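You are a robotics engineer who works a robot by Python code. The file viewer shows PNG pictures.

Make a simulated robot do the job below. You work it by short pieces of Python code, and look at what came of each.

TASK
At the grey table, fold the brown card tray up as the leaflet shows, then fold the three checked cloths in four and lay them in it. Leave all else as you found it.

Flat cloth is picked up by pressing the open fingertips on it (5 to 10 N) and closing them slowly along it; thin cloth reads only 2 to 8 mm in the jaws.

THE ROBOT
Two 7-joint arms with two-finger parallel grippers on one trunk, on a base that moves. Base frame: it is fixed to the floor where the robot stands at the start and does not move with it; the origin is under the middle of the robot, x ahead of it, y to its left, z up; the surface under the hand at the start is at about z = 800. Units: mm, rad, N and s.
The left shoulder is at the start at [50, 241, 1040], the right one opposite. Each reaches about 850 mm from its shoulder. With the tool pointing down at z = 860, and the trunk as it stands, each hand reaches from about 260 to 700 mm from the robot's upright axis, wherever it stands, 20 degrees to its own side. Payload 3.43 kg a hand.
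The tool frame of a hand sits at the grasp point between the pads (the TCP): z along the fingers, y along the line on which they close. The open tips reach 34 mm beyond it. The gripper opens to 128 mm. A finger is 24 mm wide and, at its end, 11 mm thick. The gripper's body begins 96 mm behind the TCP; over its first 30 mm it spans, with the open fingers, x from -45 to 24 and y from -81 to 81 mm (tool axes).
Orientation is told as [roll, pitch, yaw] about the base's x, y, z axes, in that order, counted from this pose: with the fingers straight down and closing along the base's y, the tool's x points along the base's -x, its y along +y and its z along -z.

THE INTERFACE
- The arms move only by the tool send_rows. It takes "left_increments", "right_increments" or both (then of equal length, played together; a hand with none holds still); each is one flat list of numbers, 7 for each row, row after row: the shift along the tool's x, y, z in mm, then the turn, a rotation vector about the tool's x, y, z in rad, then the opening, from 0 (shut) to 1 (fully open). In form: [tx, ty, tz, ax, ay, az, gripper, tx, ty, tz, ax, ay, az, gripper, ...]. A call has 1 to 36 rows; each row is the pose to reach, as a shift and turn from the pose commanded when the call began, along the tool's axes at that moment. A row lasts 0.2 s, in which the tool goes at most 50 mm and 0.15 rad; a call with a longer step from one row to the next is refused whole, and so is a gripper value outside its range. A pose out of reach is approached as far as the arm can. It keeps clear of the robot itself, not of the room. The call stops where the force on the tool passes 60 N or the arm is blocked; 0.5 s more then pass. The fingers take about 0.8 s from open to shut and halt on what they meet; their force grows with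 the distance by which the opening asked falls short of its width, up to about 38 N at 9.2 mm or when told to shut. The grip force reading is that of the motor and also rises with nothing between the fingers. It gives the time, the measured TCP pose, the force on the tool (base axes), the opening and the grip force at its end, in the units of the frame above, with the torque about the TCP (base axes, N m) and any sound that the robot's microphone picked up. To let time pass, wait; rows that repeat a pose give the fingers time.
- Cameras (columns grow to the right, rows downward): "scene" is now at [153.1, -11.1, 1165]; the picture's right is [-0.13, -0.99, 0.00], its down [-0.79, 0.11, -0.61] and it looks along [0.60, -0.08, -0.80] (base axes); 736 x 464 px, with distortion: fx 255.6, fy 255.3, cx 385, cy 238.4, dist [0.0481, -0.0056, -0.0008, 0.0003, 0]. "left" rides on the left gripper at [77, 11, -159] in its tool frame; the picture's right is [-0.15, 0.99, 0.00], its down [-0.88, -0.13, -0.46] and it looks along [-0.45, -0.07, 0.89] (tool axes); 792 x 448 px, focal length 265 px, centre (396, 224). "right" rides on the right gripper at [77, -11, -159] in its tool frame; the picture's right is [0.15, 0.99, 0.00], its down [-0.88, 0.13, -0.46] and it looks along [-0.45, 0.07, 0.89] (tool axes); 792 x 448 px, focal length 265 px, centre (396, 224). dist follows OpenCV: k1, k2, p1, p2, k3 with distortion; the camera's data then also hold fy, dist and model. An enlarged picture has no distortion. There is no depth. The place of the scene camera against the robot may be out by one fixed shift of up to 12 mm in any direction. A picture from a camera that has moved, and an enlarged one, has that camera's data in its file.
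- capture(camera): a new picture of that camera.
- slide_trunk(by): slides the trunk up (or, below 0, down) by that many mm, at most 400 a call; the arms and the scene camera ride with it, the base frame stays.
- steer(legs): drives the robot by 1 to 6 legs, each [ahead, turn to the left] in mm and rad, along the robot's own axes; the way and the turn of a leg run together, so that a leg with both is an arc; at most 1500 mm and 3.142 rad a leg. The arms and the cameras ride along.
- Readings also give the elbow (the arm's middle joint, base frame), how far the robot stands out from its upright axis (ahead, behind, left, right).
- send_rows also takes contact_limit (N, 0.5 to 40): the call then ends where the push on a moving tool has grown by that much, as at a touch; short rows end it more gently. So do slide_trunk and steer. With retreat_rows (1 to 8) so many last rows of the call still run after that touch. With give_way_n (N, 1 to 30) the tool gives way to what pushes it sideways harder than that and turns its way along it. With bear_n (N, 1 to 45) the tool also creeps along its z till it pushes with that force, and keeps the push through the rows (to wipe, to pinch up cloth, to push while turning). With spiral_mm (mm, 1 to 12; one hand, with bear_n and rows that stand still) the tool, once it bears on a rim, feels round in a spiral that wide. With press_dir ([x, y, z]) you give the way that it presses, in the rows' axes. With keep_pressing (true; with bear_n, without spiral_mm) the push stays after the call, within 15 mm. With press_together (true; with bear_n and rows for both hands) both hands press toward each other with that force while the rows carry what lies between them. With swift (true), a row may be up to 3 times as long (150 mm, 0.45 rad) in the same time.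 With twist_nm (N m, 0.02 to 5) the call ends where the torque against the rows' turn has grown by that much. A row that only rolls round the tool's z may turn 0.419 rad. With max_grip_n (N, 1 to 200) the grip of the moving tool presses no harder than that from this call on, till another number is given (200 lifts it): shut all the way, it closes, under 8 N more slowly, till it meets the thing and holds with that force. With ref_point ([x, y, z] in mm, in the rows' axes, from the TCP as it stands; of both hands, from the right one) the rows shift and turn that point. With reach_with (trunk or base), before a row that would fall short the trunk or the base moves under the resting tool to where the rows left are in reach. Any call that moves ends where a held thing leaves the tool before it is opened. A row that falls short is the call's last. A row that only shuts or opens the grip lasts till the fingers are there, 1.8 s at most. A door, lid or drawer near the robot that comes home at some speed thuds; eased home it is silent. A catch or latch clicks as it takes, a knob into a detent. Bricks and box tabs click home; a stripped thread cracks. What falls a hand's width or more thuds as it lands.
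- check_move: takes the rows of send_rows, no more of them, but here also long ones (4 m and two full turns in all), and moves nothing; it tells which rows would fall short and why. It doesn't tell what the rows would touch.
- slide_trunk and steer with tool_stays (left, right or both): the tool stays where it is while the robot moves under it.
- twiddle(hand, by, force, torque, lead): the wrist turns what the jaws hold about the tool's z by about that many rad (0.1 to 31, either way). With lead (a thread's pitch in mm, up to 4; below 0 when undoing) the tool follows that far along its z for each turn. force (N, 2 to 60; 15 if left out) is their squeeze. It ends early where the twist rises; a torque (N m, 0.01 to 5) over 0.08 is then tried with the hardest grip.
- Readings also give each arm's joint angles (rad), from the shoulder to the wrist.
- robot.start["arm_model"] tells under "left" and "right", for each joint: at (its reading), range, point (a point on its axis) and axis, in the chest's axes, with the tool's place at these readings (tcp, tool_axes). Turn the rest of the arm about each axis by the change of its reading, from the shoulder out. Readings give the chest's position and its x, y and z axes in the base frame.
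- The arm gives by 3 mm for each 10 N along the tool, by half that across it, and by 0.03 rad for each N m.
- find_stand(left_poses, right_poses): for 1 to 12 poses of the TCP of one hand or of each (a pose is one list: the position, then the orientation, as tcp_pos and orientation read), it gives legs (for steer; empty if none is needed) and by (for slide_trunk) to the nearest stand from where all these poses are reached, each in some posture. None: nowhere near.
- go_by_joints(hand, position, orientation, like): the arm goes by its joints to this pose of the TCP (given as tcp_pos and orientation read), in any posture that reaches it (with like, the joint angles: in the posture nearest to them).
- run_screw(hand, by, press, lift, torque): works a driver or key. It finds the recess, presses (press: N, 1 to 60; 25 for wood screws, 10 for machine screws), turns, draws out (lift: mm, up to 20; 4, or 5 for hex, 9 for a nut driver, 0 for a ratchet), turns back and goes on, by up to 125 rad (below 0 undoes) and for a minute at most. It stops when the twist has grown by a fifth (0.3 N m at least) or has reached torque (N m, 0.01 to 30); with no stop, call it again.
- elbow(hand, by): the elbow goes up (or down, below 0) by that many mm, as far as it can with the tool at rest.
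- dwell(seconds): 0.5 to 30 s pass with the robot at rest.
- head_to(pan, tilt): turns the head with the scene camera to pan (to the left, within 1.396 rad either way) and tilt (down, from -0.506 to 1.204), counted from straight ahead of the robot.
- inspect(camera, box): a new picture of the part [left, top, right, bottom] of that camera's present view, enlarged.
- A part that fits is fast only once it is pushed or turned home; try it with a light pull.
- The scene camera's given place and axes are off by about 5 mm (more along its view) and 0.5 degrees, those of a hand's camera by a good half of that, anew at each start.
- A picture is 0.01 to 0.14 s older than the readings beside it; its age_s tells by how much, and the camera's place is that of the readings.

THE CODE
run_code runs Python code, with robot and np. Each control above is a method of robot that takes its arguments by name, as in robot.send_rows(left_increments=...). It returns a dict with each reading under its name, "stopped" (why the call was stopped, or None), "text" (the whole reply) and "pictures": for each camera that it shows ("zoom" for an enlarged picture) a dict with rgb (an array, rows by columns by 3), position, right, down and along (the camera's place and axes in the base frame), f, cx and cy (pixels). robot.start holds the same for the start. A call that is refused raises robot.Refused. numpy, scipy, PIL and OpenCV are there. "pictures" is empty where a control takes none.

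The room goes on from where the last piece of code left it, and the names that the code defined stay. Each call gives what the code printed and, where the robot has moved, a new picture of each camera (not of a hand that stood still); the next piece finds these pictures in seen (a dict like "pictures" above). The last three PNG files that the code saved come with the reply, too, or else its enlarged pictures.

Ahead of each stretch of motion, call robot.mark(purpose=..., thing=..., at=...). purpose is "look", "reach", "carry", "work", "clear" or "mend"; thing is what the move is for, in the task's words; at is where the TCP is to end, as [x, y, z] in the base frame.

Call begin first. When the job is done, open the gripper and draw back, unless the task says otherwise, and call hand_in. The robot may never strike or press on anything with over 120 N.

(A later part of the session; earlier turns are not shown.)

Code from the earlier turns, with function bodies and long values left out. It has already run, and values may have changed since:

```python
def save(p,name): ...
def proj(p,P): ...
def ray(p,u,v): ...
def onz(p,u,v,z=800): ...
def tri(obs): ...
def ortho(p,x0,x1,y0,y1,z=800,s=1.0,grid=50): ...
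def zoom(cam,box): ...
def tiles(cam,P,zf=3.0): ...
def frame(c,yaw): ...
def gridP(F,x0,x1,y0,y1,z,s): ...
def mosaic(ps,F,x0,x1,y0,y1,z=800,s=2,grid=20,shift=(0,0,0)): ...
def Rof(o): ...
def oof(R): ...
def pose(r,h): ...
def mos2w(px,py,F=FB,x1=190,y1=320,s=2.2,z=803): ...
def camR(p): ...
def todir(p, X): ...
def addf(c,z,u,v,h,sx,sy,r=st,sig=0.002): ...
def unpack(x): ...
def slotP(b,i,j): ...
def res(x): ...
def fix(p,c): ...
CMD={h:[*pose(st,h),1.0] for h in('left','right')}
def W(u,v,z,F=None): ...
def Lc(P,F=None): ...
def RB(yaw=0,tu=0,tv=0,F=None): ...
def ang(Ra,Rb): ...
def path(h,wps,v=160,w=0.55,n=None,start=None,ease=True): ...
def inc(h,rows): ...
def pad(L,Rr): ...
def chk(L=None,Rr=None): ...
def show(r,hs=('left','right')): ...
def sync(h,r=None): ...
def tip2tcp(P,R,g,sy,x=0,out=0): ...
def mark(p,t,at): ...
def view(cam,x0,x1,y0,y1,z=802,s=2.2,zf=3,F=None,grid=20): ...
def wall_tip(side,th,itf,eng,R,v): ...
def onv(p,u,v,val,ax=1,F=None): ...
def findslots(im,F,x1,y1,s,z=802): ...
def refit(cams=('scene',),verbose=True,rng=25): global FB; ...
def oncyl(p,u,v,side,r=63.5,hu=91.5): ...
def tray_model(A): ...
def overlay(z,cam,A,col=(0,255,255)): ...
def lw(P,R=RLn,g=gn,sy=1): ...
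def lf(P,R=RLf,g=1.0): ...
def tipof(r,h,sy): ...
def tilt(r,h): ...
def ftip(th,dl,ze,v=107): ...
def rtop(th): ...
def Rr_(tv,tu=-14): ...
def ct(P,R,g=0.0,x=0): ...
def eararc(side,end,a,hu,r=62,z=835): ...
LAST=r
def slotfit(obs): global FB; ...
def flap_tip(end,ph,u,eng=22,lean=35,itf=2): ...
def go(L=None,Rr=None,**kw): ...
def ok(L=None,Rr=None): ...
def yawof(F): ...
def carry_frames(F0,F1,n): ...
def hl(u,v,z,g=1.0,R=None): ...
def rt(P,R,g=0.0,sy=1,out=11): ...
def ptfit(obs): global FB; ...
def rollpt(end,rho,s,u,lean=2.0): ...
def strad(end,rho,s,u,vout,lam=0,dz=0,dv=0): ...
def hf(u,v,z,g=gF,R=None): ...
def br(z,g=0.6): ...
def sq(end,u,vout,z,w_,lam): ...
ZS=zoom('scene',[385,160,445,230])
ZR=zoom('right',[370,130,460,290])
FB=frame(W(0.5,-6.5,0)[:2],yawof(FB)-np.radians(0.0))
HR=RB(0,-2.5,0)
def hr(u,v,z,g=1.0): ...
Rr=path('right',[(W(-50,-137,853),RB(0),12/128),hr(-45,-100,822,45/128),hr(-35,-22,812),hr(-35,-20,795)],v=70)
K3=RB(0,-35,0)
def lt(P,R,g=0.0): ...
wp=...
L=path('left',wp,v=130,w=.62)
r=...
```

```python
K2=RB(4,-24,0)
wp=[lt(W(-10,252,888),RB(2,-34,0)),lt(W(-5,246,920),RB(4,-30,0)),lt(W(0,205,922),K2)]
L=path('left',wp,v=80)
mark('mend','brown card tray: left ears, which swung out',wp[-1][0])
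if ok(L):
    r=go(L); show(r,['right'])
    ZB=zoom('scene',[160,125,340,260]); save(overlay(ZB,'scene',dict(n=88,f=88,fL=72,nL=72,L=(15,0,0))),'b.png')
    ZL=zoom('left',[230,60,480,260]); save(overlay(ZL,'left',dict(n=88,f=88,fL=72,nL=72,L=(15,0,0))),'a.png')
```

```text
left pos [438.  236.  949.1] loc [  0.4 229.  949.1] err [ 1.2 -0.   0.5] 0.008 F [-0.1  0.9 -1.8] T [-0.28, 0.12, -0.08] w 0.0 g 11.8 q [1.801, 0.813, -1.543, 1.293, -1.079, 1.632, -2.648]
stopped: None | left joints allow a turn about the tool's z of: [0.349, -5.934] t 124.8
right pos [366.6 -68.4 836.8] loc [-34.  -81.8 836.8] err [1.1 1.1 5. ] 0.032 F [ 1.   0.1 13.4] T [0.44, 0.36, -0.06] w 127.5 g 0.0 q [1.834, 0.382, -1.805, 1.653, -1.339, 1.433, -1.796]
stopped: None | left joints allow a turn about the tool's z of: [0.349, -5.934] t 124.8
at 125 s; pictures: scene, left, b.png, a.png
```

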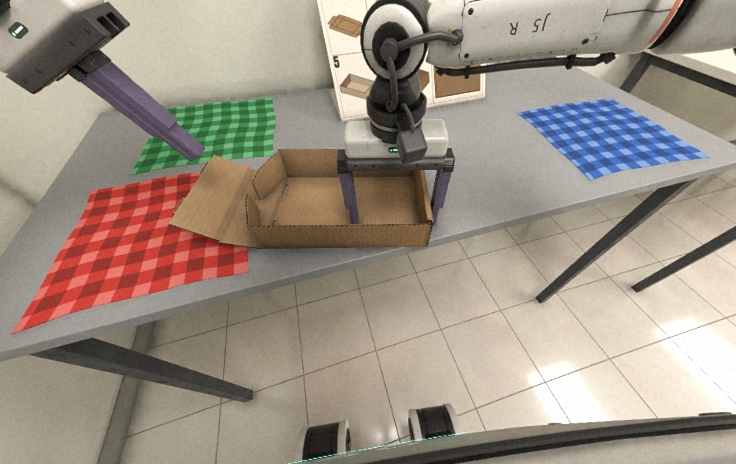

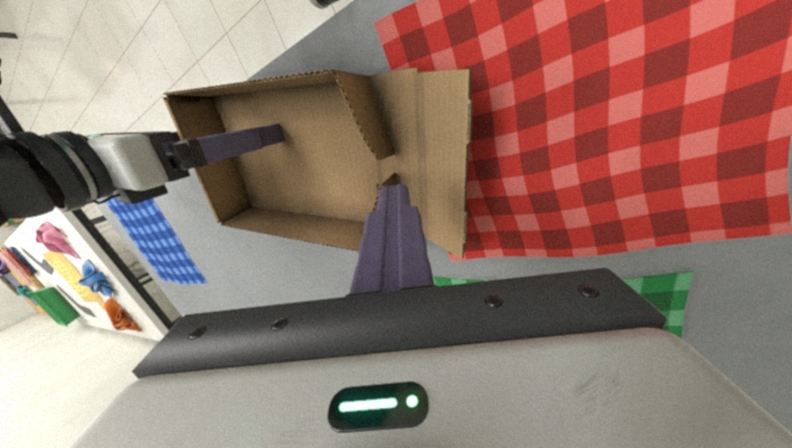

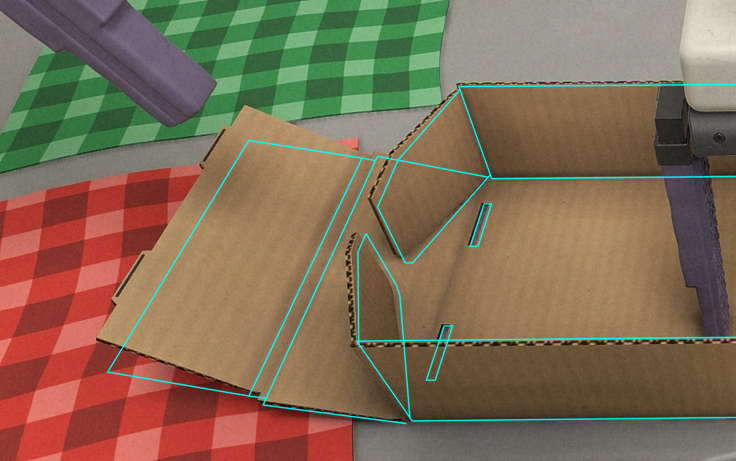

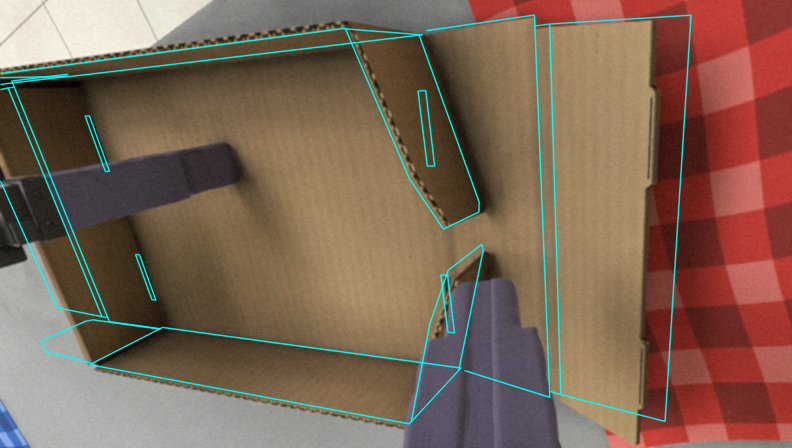

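```python
E4=RB(88,-20,0); gE=20/128
wp=[ct(W(0,194,885),RB(65,-21,0),gE),ct(W(0,186,852),E4,gE),ct(W(0,178,840),E4,gE),ct(W(0,144,840),E4,gE)]
L=path('left',wp,v=55,w=.62)
mark('mend','brown card tray: push the left ears back in',wp[-1][0])
if ok(L):
    r=go(L+[L[-1]]); show(r,['right'])
    ZB=zoom('scene',[160,125,340,260]); save(overlay(ZB,'scene',dict(n=88,f=88,fL=92,nL=92,L=(42,10,10))),'b.png')
```

```text
left pos [429.5 163.4 873. ] loc [  0.7 155.9 873. ] err [0.7 0.2 1.1] 0.009 F [-0.6  0.1 -3.2] T [-0.01, 0.02, -0.13] w 18.9 g 0.1 q [1.817, 0.716, -1.772, 1.468, -1.094, 1.353, -1.035]
stopped: None | left joints allow a turn about the tool's z of: [1.92, -4.363] t 129.5
right pos [367.4 -68.5 836.8] loc [-33.2 -81.8 836.8] err [1.9 1.  5. ] 0.032 F [ 1.7 -0.4 13.8] T [0.54, 0.22, -0.18] w 127.5 g 0.1 q [1.834, 0.382, -1.806, 1.651, -1.339, 1.433, -1.792]
stopped: None | left joints allow a turn about the tool's z of: [1.92, -4.363] t 129.5
at 130 s; pictures: scene, left, b.png
```

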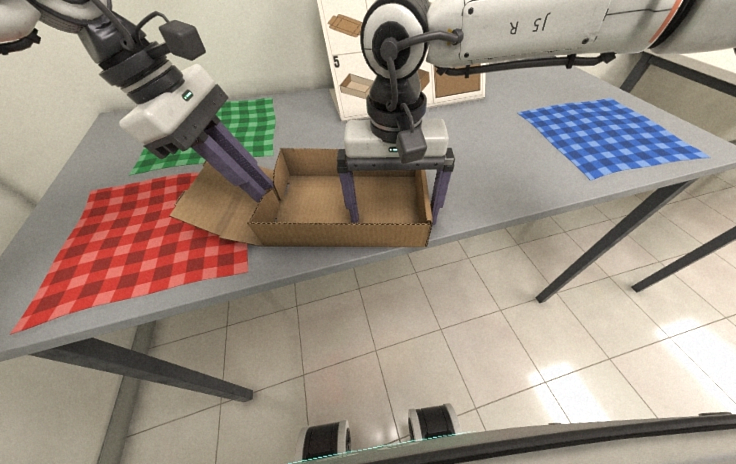

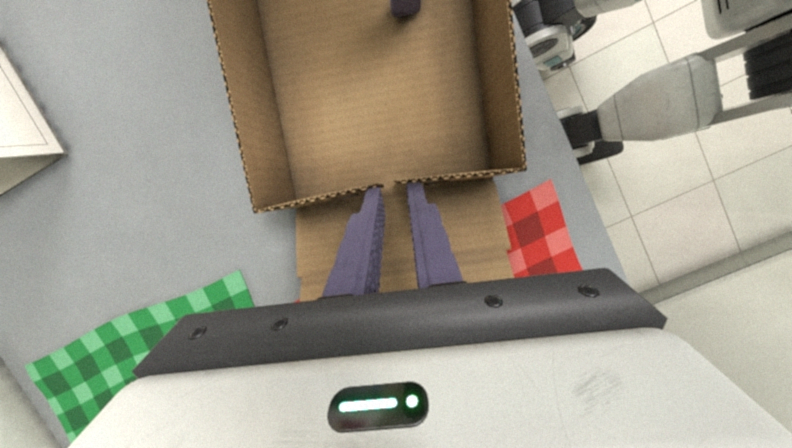

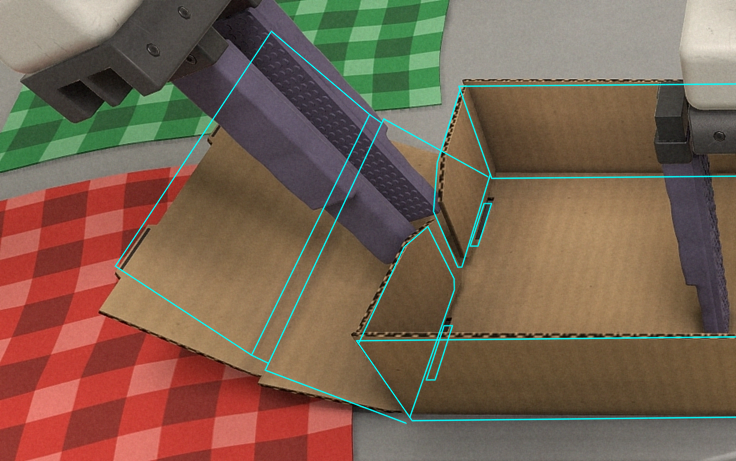

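```python
K3=RB(3,-35,0)
wp=[ct(W(0,158,845),E4,gE),ct(W(0,178,884),RB(75,-22,0),gE),lt(W(-4,225,918),RB(42,-28,0)),lt(W(-8,264,902),K3)]
L=path('left',wp,v=70,w=.66)
if ok(L):
    r=go(L); show(r,['right'])
    ZB=zoom('scene',[160,125,340,260]); save(overlay(ZB,'scene',dict(n=87,f=87,fL=81,nL=81,L=(28,9,9))),'b.png')
    ZL=zoom('left',[230,40,480,240]); save(overlay(ZL,'left',dict(n=87,f=87,fL=81,nL=81,L=(28,9,9))),'a.png')
```

```text
left pos [437.6 300.  923.5] loc [ -7.6 292.5 923.5] err [ 0.9 -0.1 -0.1] 0.007 F [-0.6  0.4 -3.1] T [-0.41, 0.04, 0.02] w 0.0 g 22.2 q [1.667, 0.934, -1.47, 1.147, -0.976, 1.665, -2.909]
stopped: None | left joints allow a turn about the tool's z of: [0.0, -6.109] t 133.0
right pos [367.5 -68.5 836.8] loc [-33.1 -81.8 836.8] err [2. 1. 5.] 0.032 F [ 1.5 -0.5 13.7] T [0.51, 0.2, -0.19] w 127.5 g 0.1 q [1.836, 0.382, -1.805, 1.651, -1.339, 1.433, -1.792]
stopped: None | left joints allow a turn about the tool's z of: [0.0, -6.109] t 133.0
at 133 s; pictures: scene, left, b.png, a.png
```

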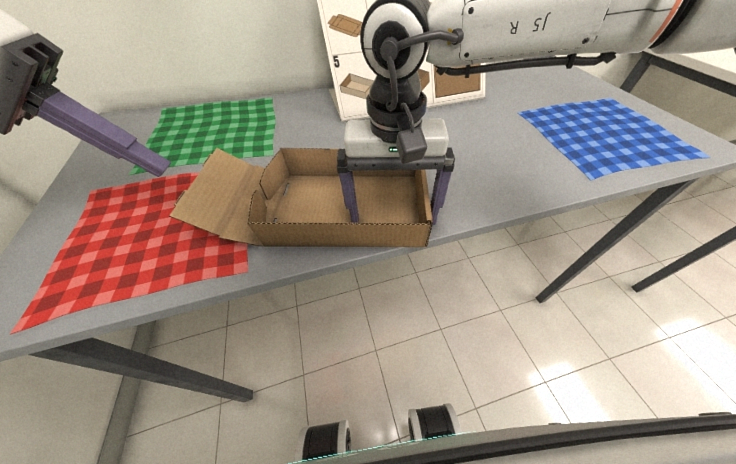

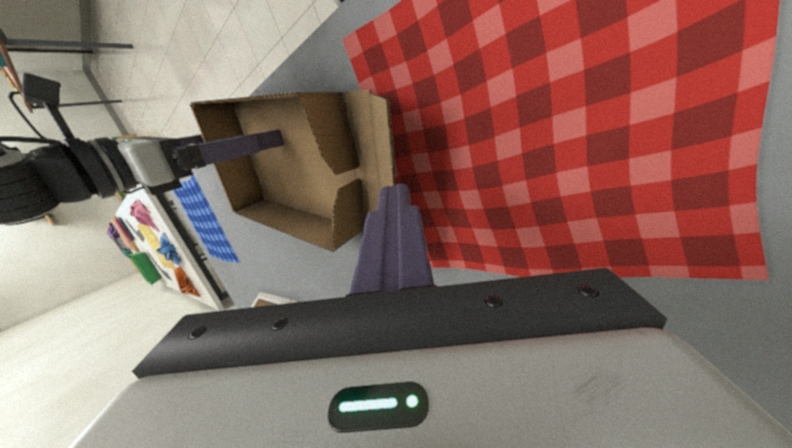

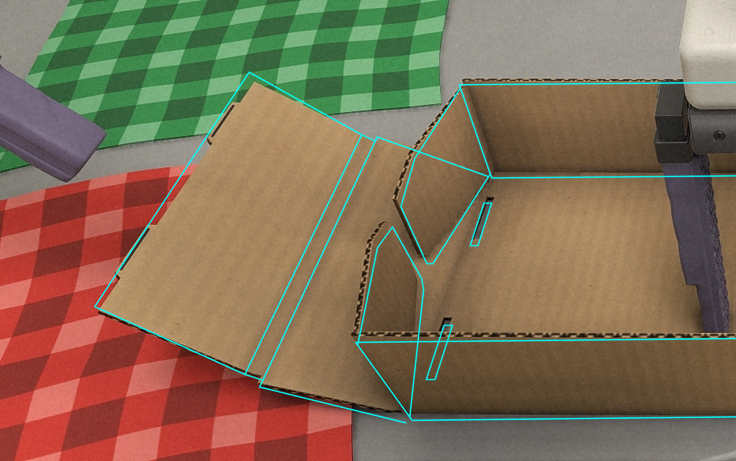

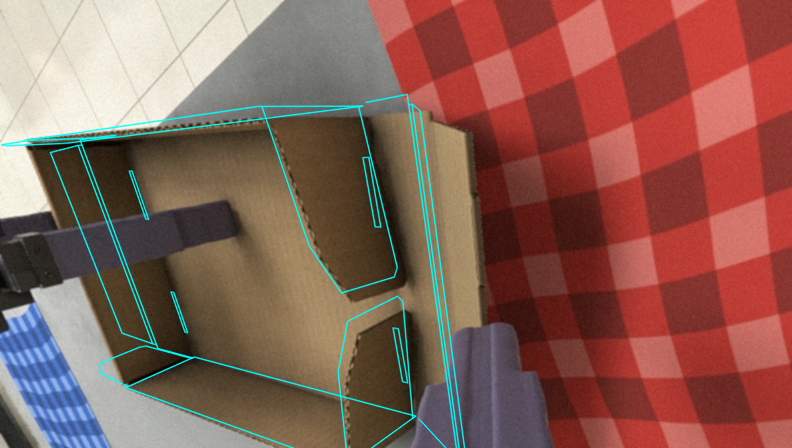

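```python
ZA=zoom('scene',[380,135,470,255]); save(ZA,'c.png')
ptfit([(ZB,'scene',490,198,(67,132.2,802.3)),(ZB,'scene',447,319,(-30.4,132.2,802.3)),(ZA,'scene',378,429,(-93,-140,800.5))])
K3=RB(3,-35,0)
wp=[lt(W(-10,264,872),K3),lt(W(-10,256,852),K3),lt(W(-10,238,850),K3)]
wp2=[lt(W(-10,v_,z_),K3) for v_,z_ in((231,860),(218,880),(194,898))]
L=path('left',wp,v=80); L2=path('left',wp2,v=25,start=L[-1])
mark('work','brown card tray: fold the left end wall up',wp2[-1][0])
if ok(L+L2):
    r=go(L,quiet=True); r=go(L2+[L2[-1]],contact_limit=9); show(r,['right'])
    ZB=zoom('scene',[160,125,340,260]); save(overlay(ZB,'scene',dict(n=87,f=87,fL=86,nL=86,L=(50,14,14))),'b.png')
```

```text
shift [2.779 0.792 0.   ] turn -0.6893564543082366 res 0.5863274161251297
left pos [432.7 230.8 920.8] loc [ -9.7 222.3 920.8] err [ 0.9 -0.3  1.2] 0.010 F [ 1.7  2.2 -5.2] T [-0.56, 0.51, -0.1] w 0.0 g 21.9 q [1.66, 0.885, -1.477, 1.3, -0.972, 1.55, -2.763]
stopped: None | left joints allow a turn about the tool's z of: [0.175, -6.109] t 138.2
right pos [367.5 -68.5 836.8] loc [-34.9 -83.  836.8] err [2. 1. 5.] 0.032 F [ 1.3 -0.2 13.8] T [0.53, 0.19, -0.18] w 127.5 g 0.0 q [1.834, 0.382, -1.806, 1.651, -1.34, 1.433, -1.792]
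stopped: None | left joints allow a turn about the tool's z of: [0.175, -6.109] t 138.2
at 138 s; pictures: scene, left, c.png, b.png
```

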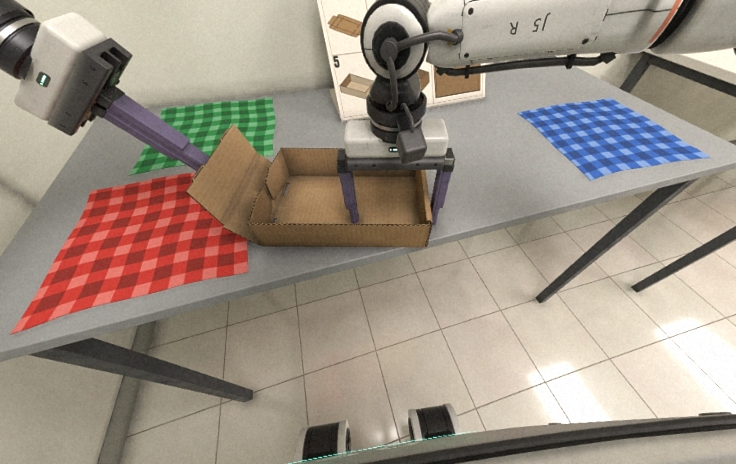

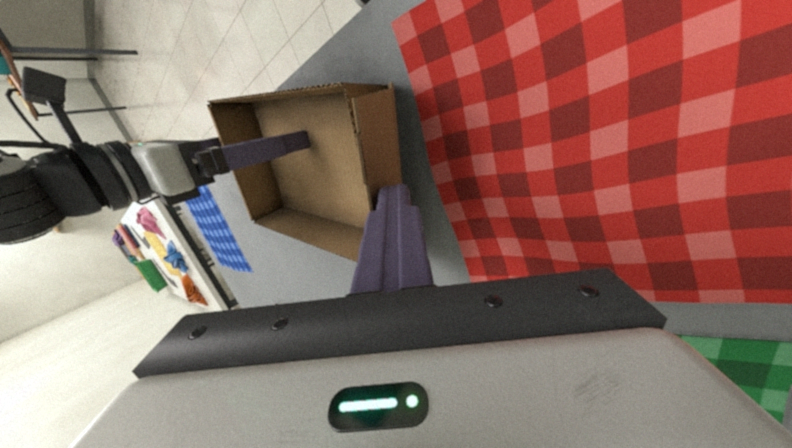

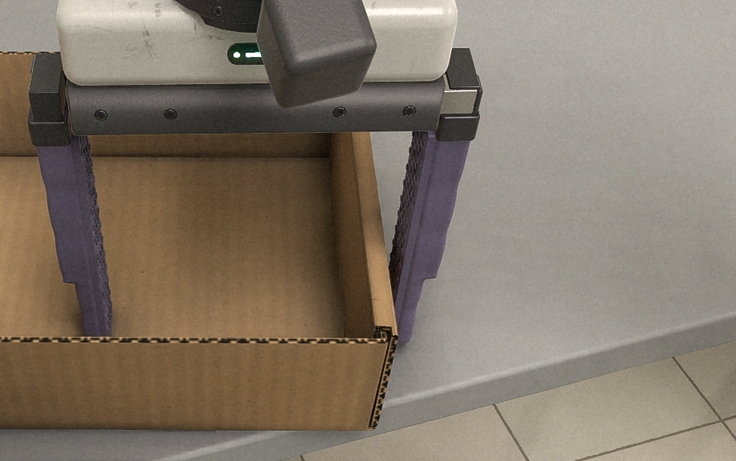

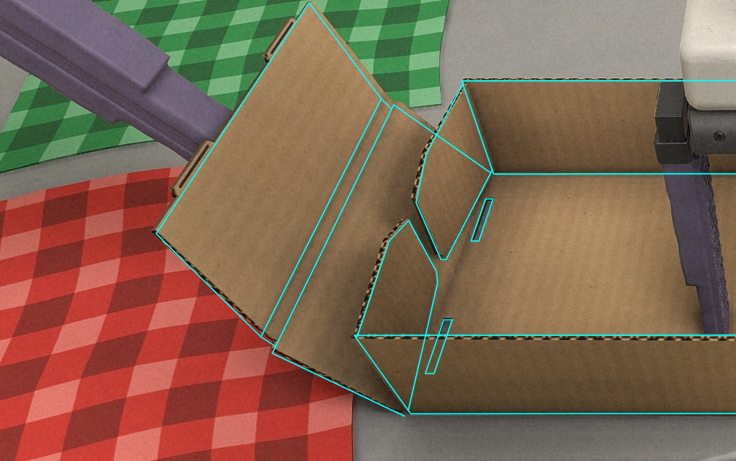

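```python
def KL(lam): return RB(3*lam/35,-lam,0)
wp=[lt(W(-10,v_,z_),K3) for v_,z_ in((175,907),(155,912),(134,913))]+[lt(rollpt(1,rho,s,-10,ln),KL(lam)) for rho,s,lam,ln in((30,42,35,2),(43,43,33,4),(56,44,29,5))]
mark('work','brown card tray: roll the left inner wall over',wp[-1][0])
L=path('left',wp,v=45)
if ok(L):
    r=go(L+[L[-1]]); show(r,['right'])
    ZB=zoom('scene',[200,115,360,260]); save(overlay(ZB,'scene',dict(n=87,f=87,fL=92,nL=92,L=(92,28,26))),'b.png')
    ZR=zoom('right',[560,100,792,380]); save(br(ZR,.8),'a.png')
```

```text
left pos [419.1 130.8 925.9] loc [-10.  121.4 925.9] err [0.6 0.8 1.9] 0.011 F [-2.   3.5 -1.5] T [-0.31, 0.04, -0.03] w 0.0 g 22.5 q [1.735, 0.721, -1.527, 1.456, -1.049, 1.438, -2.487]
stopped: None | left joints allow a turn about the tool's z of: [0.524, -5.934] t 141.2
right pos [367.5 -68.5 836.8] loc [-34.9 -83.  836.8] err [2. 1. 5.] 0.032 F [ 1.8 -0.4 13.8] T [0.53, 0.19, -0.17] w 127.5 g 0.1 q [1.836, 0.382, -1.805, 1.651, -1.339, 1.435, -1.792]
stopped: None | left joints allow a turn about the tool's z of: [0.524, -5.934] t 141.2
at 141 s; pictures: scene, left, b.png, a.png
```

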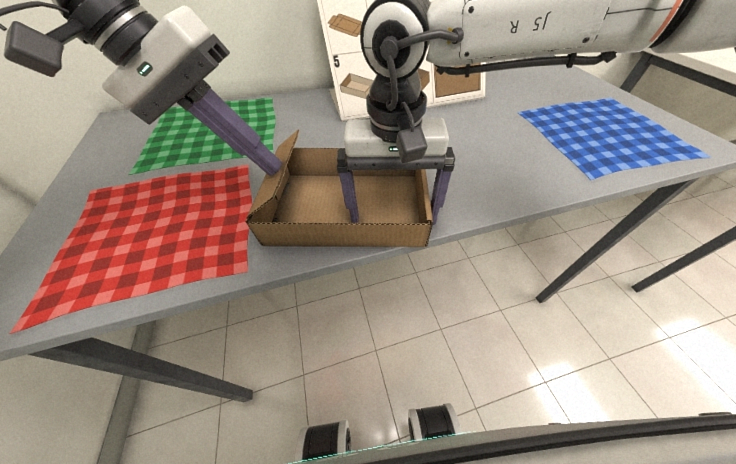

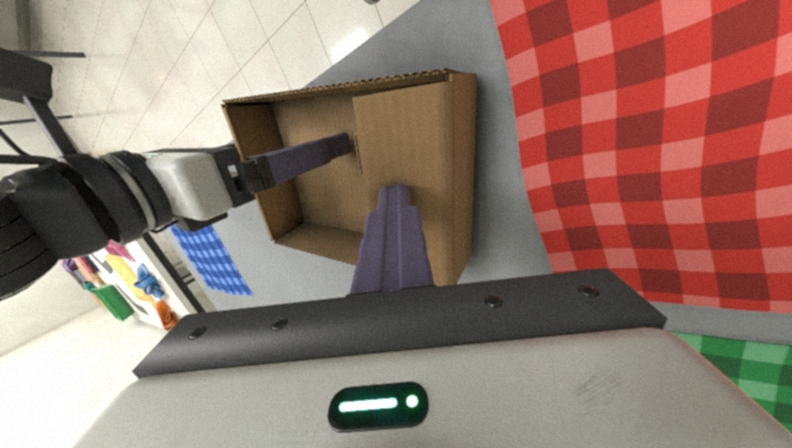

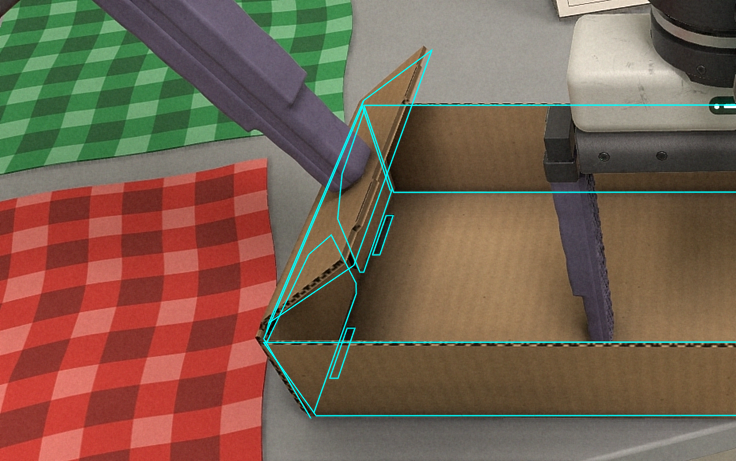

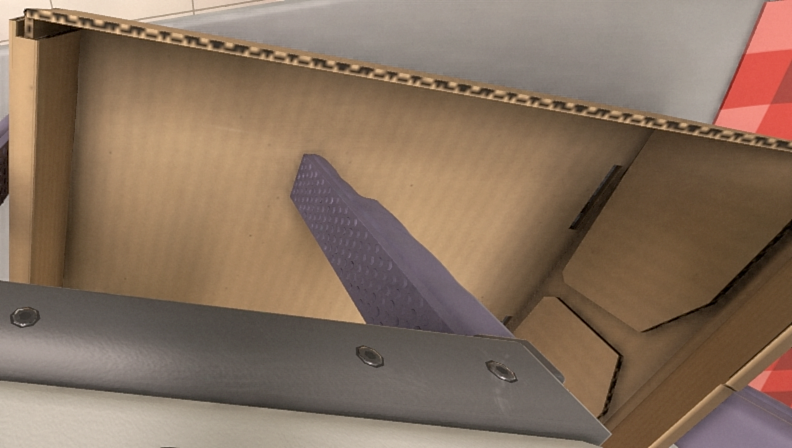

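```python
wp=[lt(rollpt(1,rho,s,-10,lean),KL(lam),w_/128) for rho,s,lam,w_,lean in((61,45,23,6,3),(68,48,15,20,2),(80,52,6,43,1),(86,53,5,53,0.5),(95,54,4,60,0))]
wp+=[strad(1,*a_) for a_ in((106,44,-10,144.5,2,2),(120,44,-10,144,0,2),(135,44,-10,143.5,0,2),(150,44,-10,143,0,1))]
L=path('left',wp,v=30,w=.33)
p,R,g=CMD['right']; Rr=path('right',[(p-[0,0,3],R,g)],n=3)
if ok(L,Rr):
    r=go(L+[L[-1]],Rr)
    print(tipof(r,'left',-1),tipof(r,'left',1))
    ZB=zoom('scene',[200,115,360,260]); save(overlay(ZB,'scene',dict(n=87,f=87,fL=92,nL=92,L=(90,80,68))),'b.png')
    ZR=zoom('right',[560,100,792,380]); save(br(ZR,.8),'a.png')
```

```text
left pos [419.3 133.2 897. ] loc [-10.1 123.8 897. ] err [-0.2 -1.  32.6] 0.034 F [-3.9  4.1 56.6] T [1.23, 0.56, -0.18] w 36.0 g 4.4 q [1.871, 0.475, -1.726, 1.468, -1.33, 1.597, -2.3]
right pos [366.8 -68.8 836.3] loc [-35.5 -83.4 836.3] err [1.3 0.7 7.5] 0.042 F [ 4.   0.7 14.4] T [0.67, 0.12, -0.24] w 127.8 g 0.2 q [1.829, 0.384, -1.806, 1.649, -1.347, 1.424, -1.791]
stopped: None | left joints allow a turn about the tool's z of: [0.698, -5.585] / right joints allow a turn about the tool's z of: [5.061, -1.222] t 145.0
[ -9.561 106.318 862.465] [ -9.545 143.301 863.574]
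at 145 s; pictures: scene, left, b.png, a.png
```

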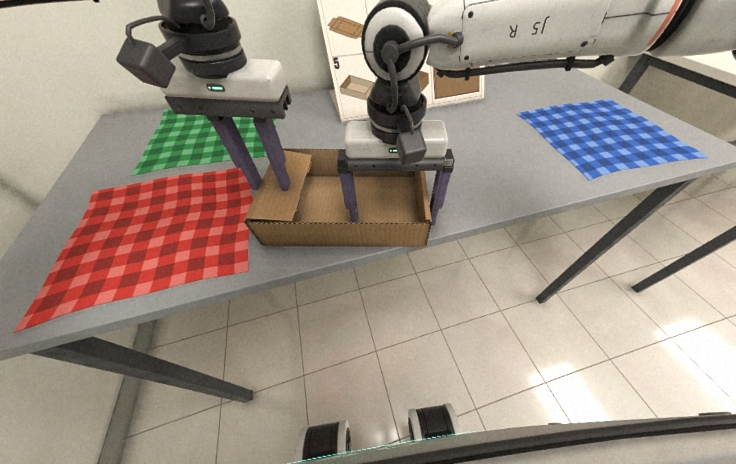

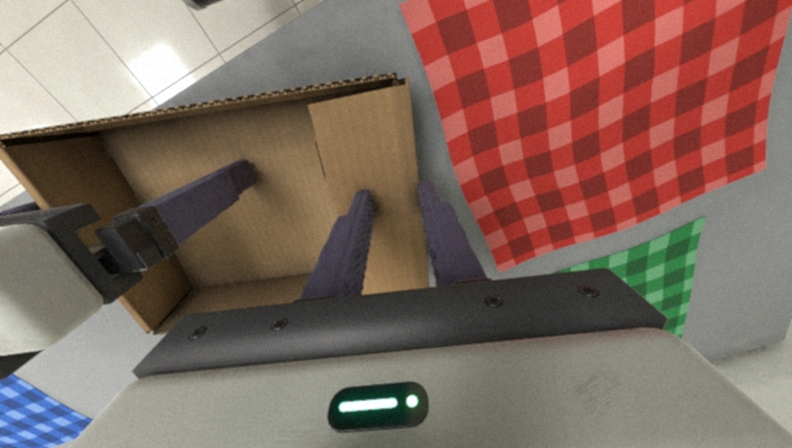

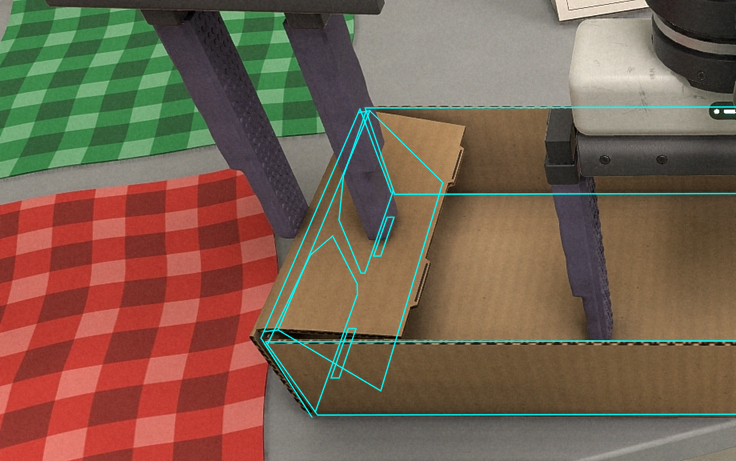

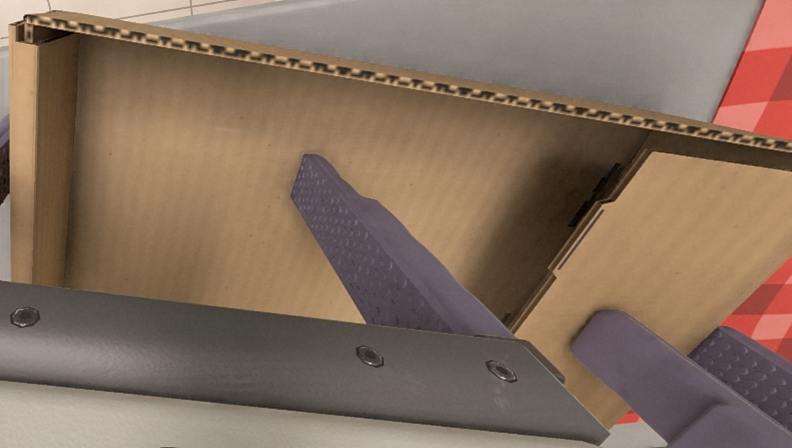

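```python
R=RB(0,0,0)
def two(vin,vout,z,u=-10,lam=0):
    w_=vout-vin-1; R=RB(0,-lam,0); return (tip2tcp(W(u,vin,z),R,w_/128,-1),R,w_/128)
mark('mend','brown card tray: take the outer finger off the left end wall\'s top',two(92,153,870)[0])
L=path('left',[two(106,143.5,865),two(104,145,872),two(94,153,873)],v=50)
r=go(L+[L[-1]]); show(r,['right'])
print(tipof(r,'left',-1),tipof(r,'left',1))
ZB=zoom('scene',[215,135,330,255]); save(overlay(ZB,'scene',dict(n=87,f=87,fL=92,nL=92,L=(88,70,25))),'b.png')
ZL=zoom('left',[290,60,470,240]); save(br(ZL,.8),'a.png')
```

```text
left pos [419.6 132.4 909.2] loc [ -9.7 123.  909.2] err [ 0.2 -0.5  2.2] 0.004 F [-1.1  0.8 -1.4] T [0.44, -0.09, -0.14] w 57.9 g 0.0 q [1.883, 0.482, -1.7, 1.457, -1.3, 1.62, -2.311]
stopped: None | left joints allow a turn about the tool's z of: [0.698, -5.585] t 146.7
right pos [367.4 -68.6 836.3] loc [-35.  -83.1 836.3] err [1.9 0.9 7.5] 0.039 F [ 0.2 -2.1 17. ] T [0.71, 0.18, -0.15] w 127.5 g 0.2 q [1.833, 0.386, -1.803, 1.653, -1.34, 1.429, -1.794]
stopped: None | left joints allow a turn about the tool's z of: [0.698, -5.585] t 146.7
[ -9.649  93.654 875.141] [ -9.536 152.554 875.259]
at 147 s; pictures: scene, left, b.png, a.png
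```

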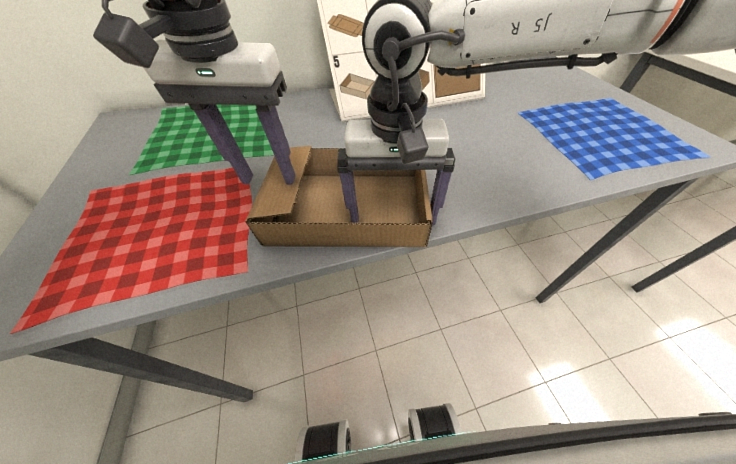

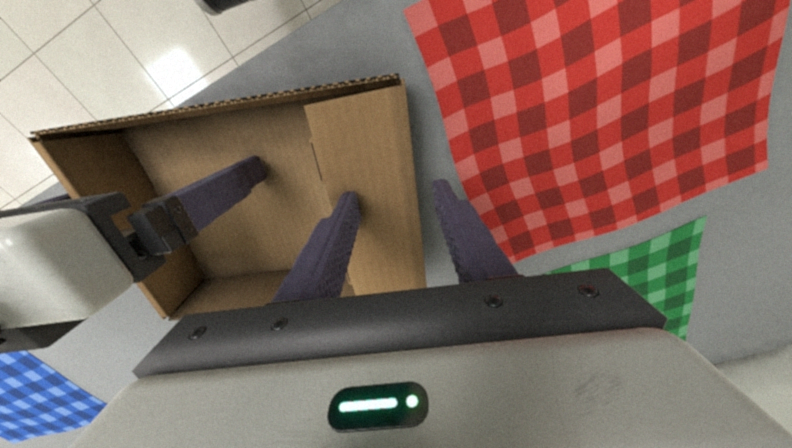

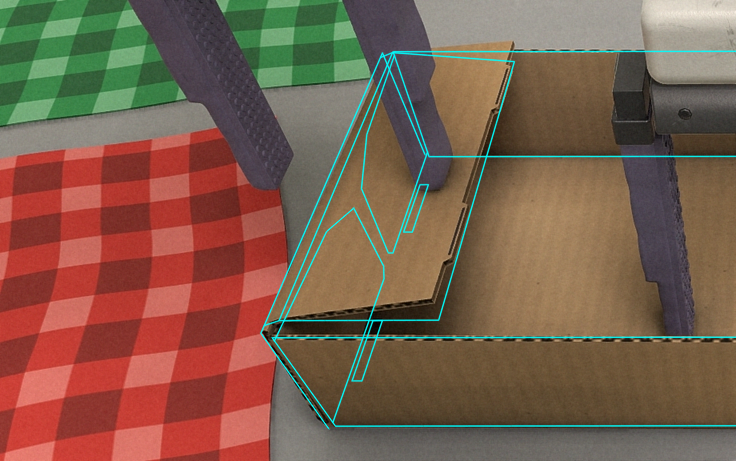

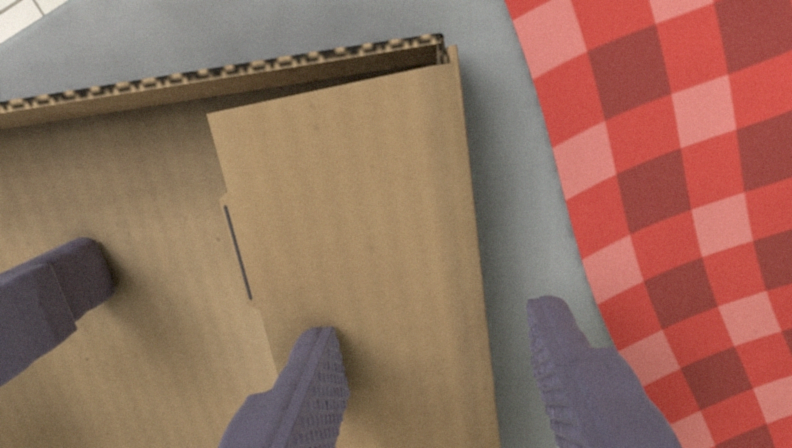

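```python
q=fix(ZL,'left'); print('knee',Lc(onz(q,477,250,866)),Lc(onz(q,456,47,866)),'free edge',Lc(onz(q,208,114,877)))
mark('work','brown card tray: roll the left inner wall down over the ears',W(-10,136,858))
wp=[strad(1,*a_) for a_ in((106,42,-10,152.5,0,2,1),(120,43,-10,150,0,2,1),(135,44,-10,146,0,2,1),(150,44,-10,144,0,1,1))]
L=path('left',wp,v=22)
if ok(L):
    r=go(L+[L[-1]],contact_limit=18); show(r,['right'])
    print(tipof(r,'left',-1),tipof(r,'left',1))
    ZB=zoom('scene',[215,135,330,255]); save(overlay(ZB,'scene',dict(n=87,f=87,fL=92,nL=92,L=(88,85,65))),'b.png')
    ZR=zoom('right',[560,100,792,380]); save(br(ZR,.8),'a.png')
```

```text
knee [-35.718 139.904 866.   ] [-90.707 140.711 866.   ] free edge [-84.611  73.49  877.   ]
left pos [420.  133.6 867.3] loc [ -9.5 124.3 867.3] err [ 0.3 -1.6  2.9] 0.008 F [-2.  -2.3  2.4] T [-0.07, 0.02, -0.07] w 35.4 g 0.9 q [1.824, 0.499, -1.745, 1.494, -1.342, 1.532, -2.307]
stopped: None | left joints allow a turn about the tool's z of: [0.698, -5.585] t 149.4
right pos [367.5 -68.6 836.2] loc [-34.9 -83.1 836.2] err [2.  0.9 7.4] 0.041 F [ 0.7 -1.5 16.9] T [0.75, 0.18, -0.12] w 127.5 g 0.1 q [1.831, 0.387, -1.805, 1.655, -1.344, 1.424, -1.796]
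stopped: None | left joints allow a turn about the tool's z of: [0.698, -5.585] t 149.4
[ -9.461 105.841 833.428] [ -9.317 142.24  833.174]
at 149 s; pictures: scene, left, b.png, a.png
```

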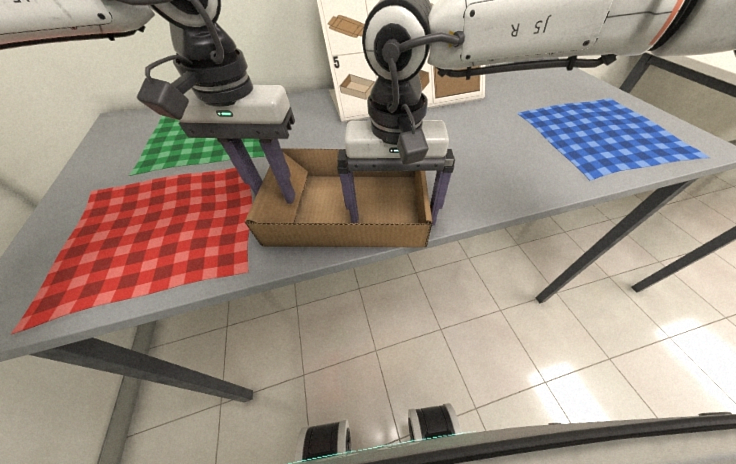

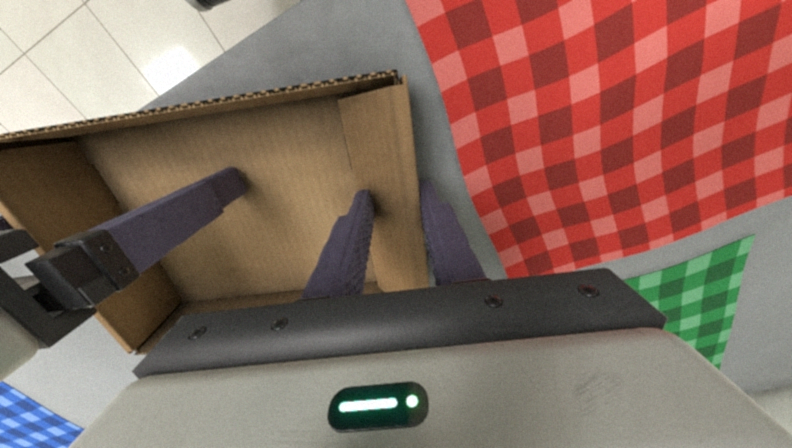

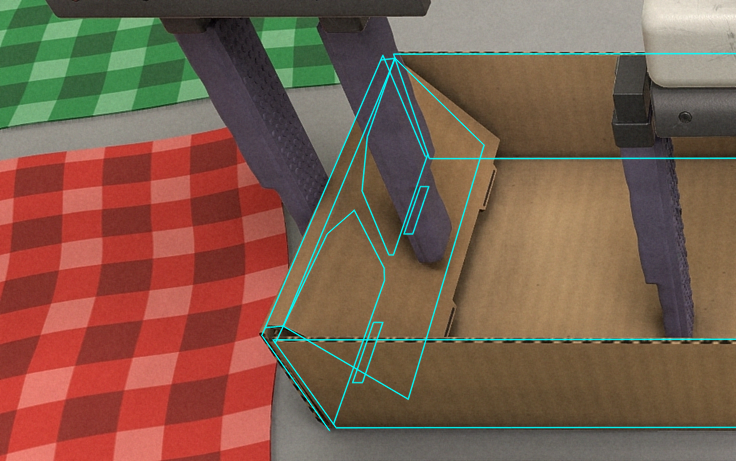

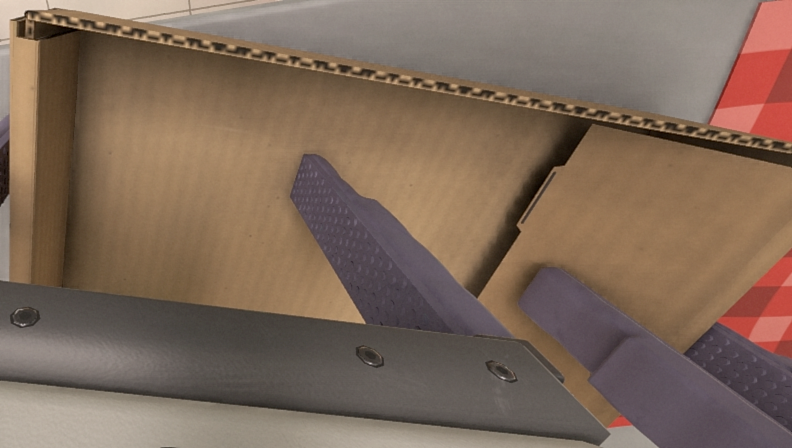

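```python
def sq2(vout,z,w_,lam,cmdw): p,R,_=sq(1,-10,vout,z,w_,lam); return (p,R,cmdw/128)
wp=[sq2(143,826,28,0,27.5),sq2(143,824.5,22,1.5,19),sq2(143.5,825,18,4,12),sq2(145,825.5,15,6,6),sq2(148,826,12.5,3.5,0),sq2(150,826.5,9.5,1,0)]
L=path('left',wp,v=14,w=.12)
r=go(L+[L[-1]]*2,max_grip_n=34); show(r,['right'])
print(tipof(r,'left',-1),tipof(r,'left',1))
ZR=zoom('right',[560,100,792,380]); save(br(ZR,.8),'a.png')
```

```text
left pos [421.9 148.2 864.6] loc [ -9.5 139.  864.6] err [-0.3 -6.4  4. ] 0.036 F [ -1.2 -11.8   2.7] T [-0.46, 0.19, 0.07] w 16.2 g 29.6 q [1.806, 0.564, -1.73, 1.511, -1.337, 1.51, -2.353]
stopped: None | left joints allow a turn about the tool's z of: [0.524, -5.585] t 152.6
right pos [367.7 -65.9 835.7] loc [-35.  -80.4 835.7] err [2.2 3.6 6.9] 0.047 F [ 0.8  2.6 15.9] T [1.22, -0.05, -0.16] w 128.1 g 1.3 q [1.829, 0.384, -1.803, 1.653, -1.344, 1.417, -1.794]
stopped: None | left joints allow a turn about the tool's z of: [0.524, -5.585] t 152.6
[ -9.343 128.645 831.094] [ -9.201 145.821 830.2  ]
at 153 s; pictures: scene, left, a.png
```

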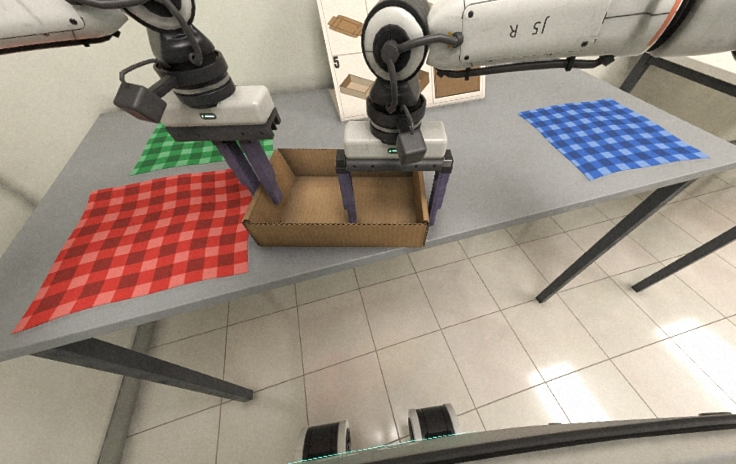

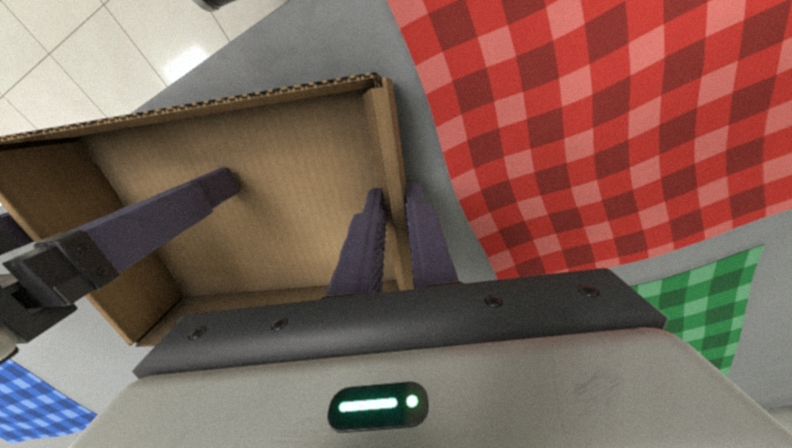

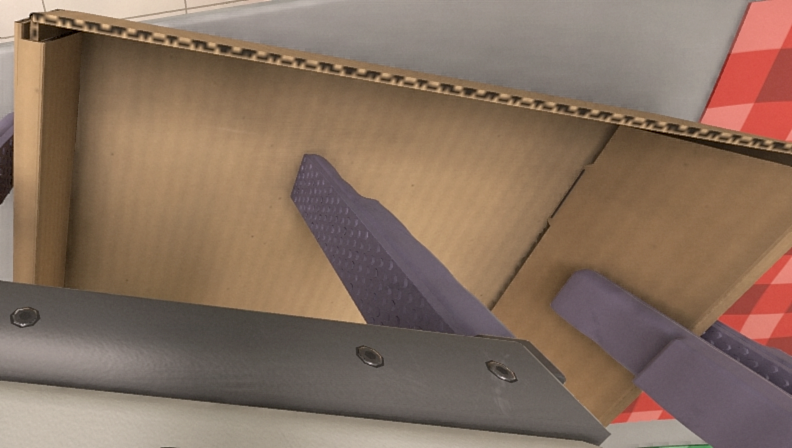

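```python
wp=[sq2(148,830.5,14,4.5,0),sq2(149,831,13,5.5,0),sq2(151,831,11,2.5,0),sq2(152,831,9.5,-0.5,0)]
L=path('left',wp,v=10,w=.11)
r=go(L+[L[-1]]*2,max_grip_n=38); show(r,['right'])
print(tipof(r,'left',-1),tipof(r,'left',1))
ZR=zoom('right',[560,100,792,380]); save(br(ZR,.8),'a.png')
ZL=zoom('left',[330,60,450,240]); save(br(ZL,.8),'b.png')
```

```text
left pos [422.  151.1 865.6] loc [ -9.8 141.9 865.6] err [-0.4 -4.6  0.6] 0.013 F [-2.  -7.1 -2.6] T [-0.46, -0.26, -0.16] w 8.4 g 30.3 q [1.817, 0.541, -1.74, 1.508, -1.358, 1.541, -2.332]
stopped: None | left joints allow a turn about the tool's z of: [0.698, -5.585] t 155.2
right pos [367.8 -65.2 835.6] loc [-35.  -79.7 835.6] err [2.3 4.3 6.8] 0.049 F [ 1.6  5.1 15. ] T [1.12, 0.14, -0.2] w 128.1 g 0.6 q [1.829, 0.384, -1.803, 1.655, -1.344, 1.417, -1.796]
stopped: None | left joints allow a turn about the tool's z of: [0.698, -5.585] t 155.2
[ -9.637 137.121 831.61 ] [ -9.581 146.521 831.591]
at 155 s; pictures: scene, left, a.png, b.png
```

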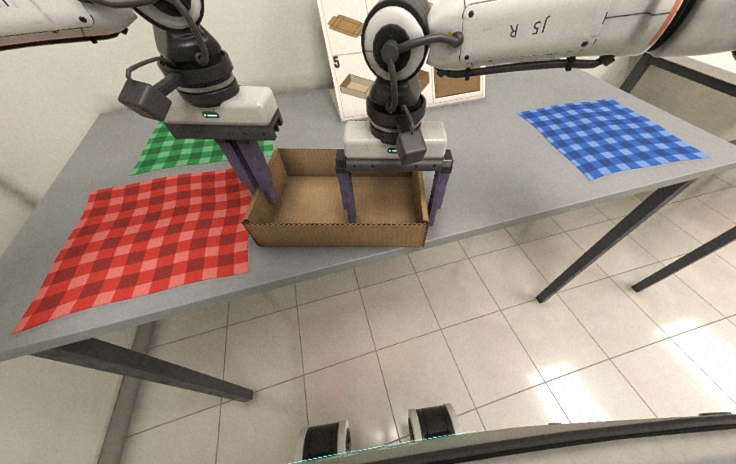

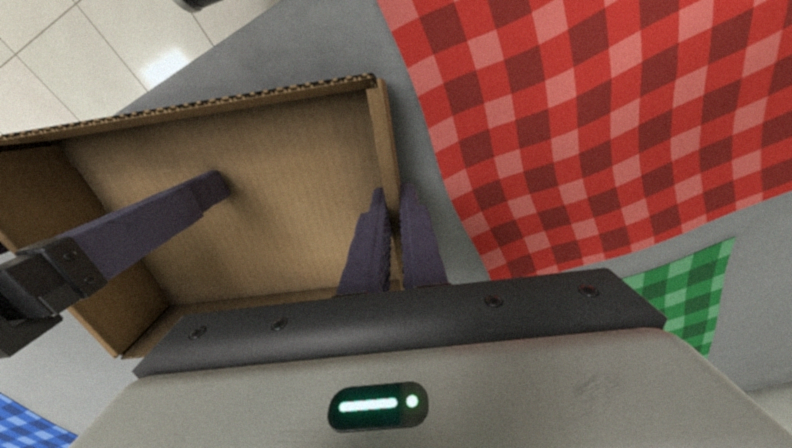

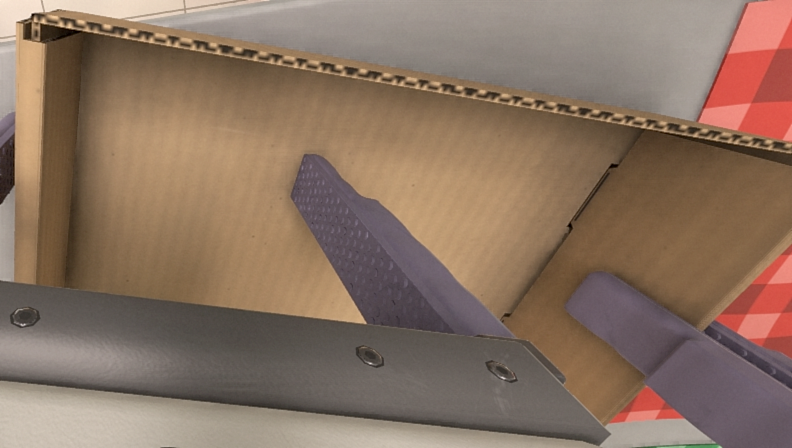

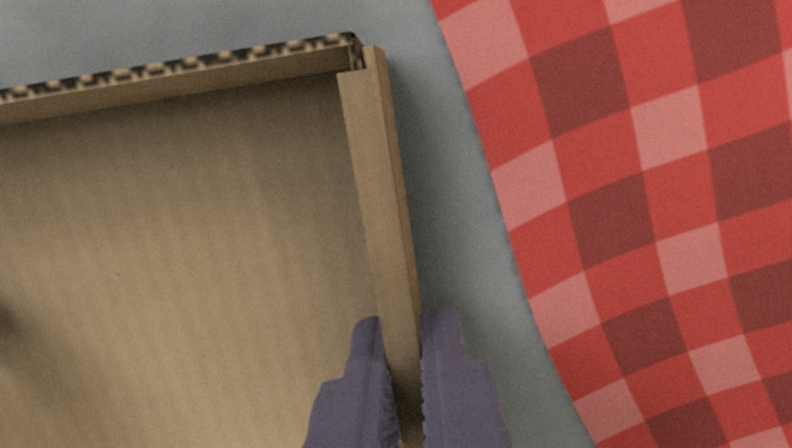

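```python
wp=[sq2(152,825,9.5,-0.7,0),sq2(152,814,9.5,-1,0)]
L=path('left',wp,n=6)
r=go([tuple(CMD['left'])]+L+[L[-1]]*2,max_grip_n=12); show(r,['right'])
print(tipof(r,'left',-1),tipof(r,'left',1))
ZR=zoom('right',[560,100,792,380]); save(br(ZR,.8),'a.png')
ZL=zoom('left',[330,60,450,240]); save(br(ZL,.8),'b.png')
```

```text
left pos [422.9 151.1 856.2] loc [ -8.9 142.  856.2] err [ 0.6 -4.3  8.3] 0.019 F [-1.4 -6.5 13.5] T [-0.34, -0.03, -0.16] w 9.6 g 11.4 q [1.801, 0.539, -1.745, 1.513, -1.379, 1.524, -2.328]
stopped: None | left joints allow a turn about the tool's z of: [0.698, -5.585] / heard: click, click t 157.1
right pos [367.6 -65.2 835.6] loc [-35.2 -79.7 835.6] err [2.1 4.3 6.8] 0.049 F [ 2.4  4.9 15. ] T [1.13, 0.14, -0.21] w 128.1 g 0.6 q [1.827, 0.384, -1.803, 1.653, -1.344, 1.415, -1.792]
stopped: None | left joints allow a turn about the tool's z of: [0.698, -5.585] / heard: click, click t 157.1
[ -8.543 136.808 822.186] [ -8.48  147.408 822.218]
at 157 s; pictures: scene, left, a.png, b.png
```

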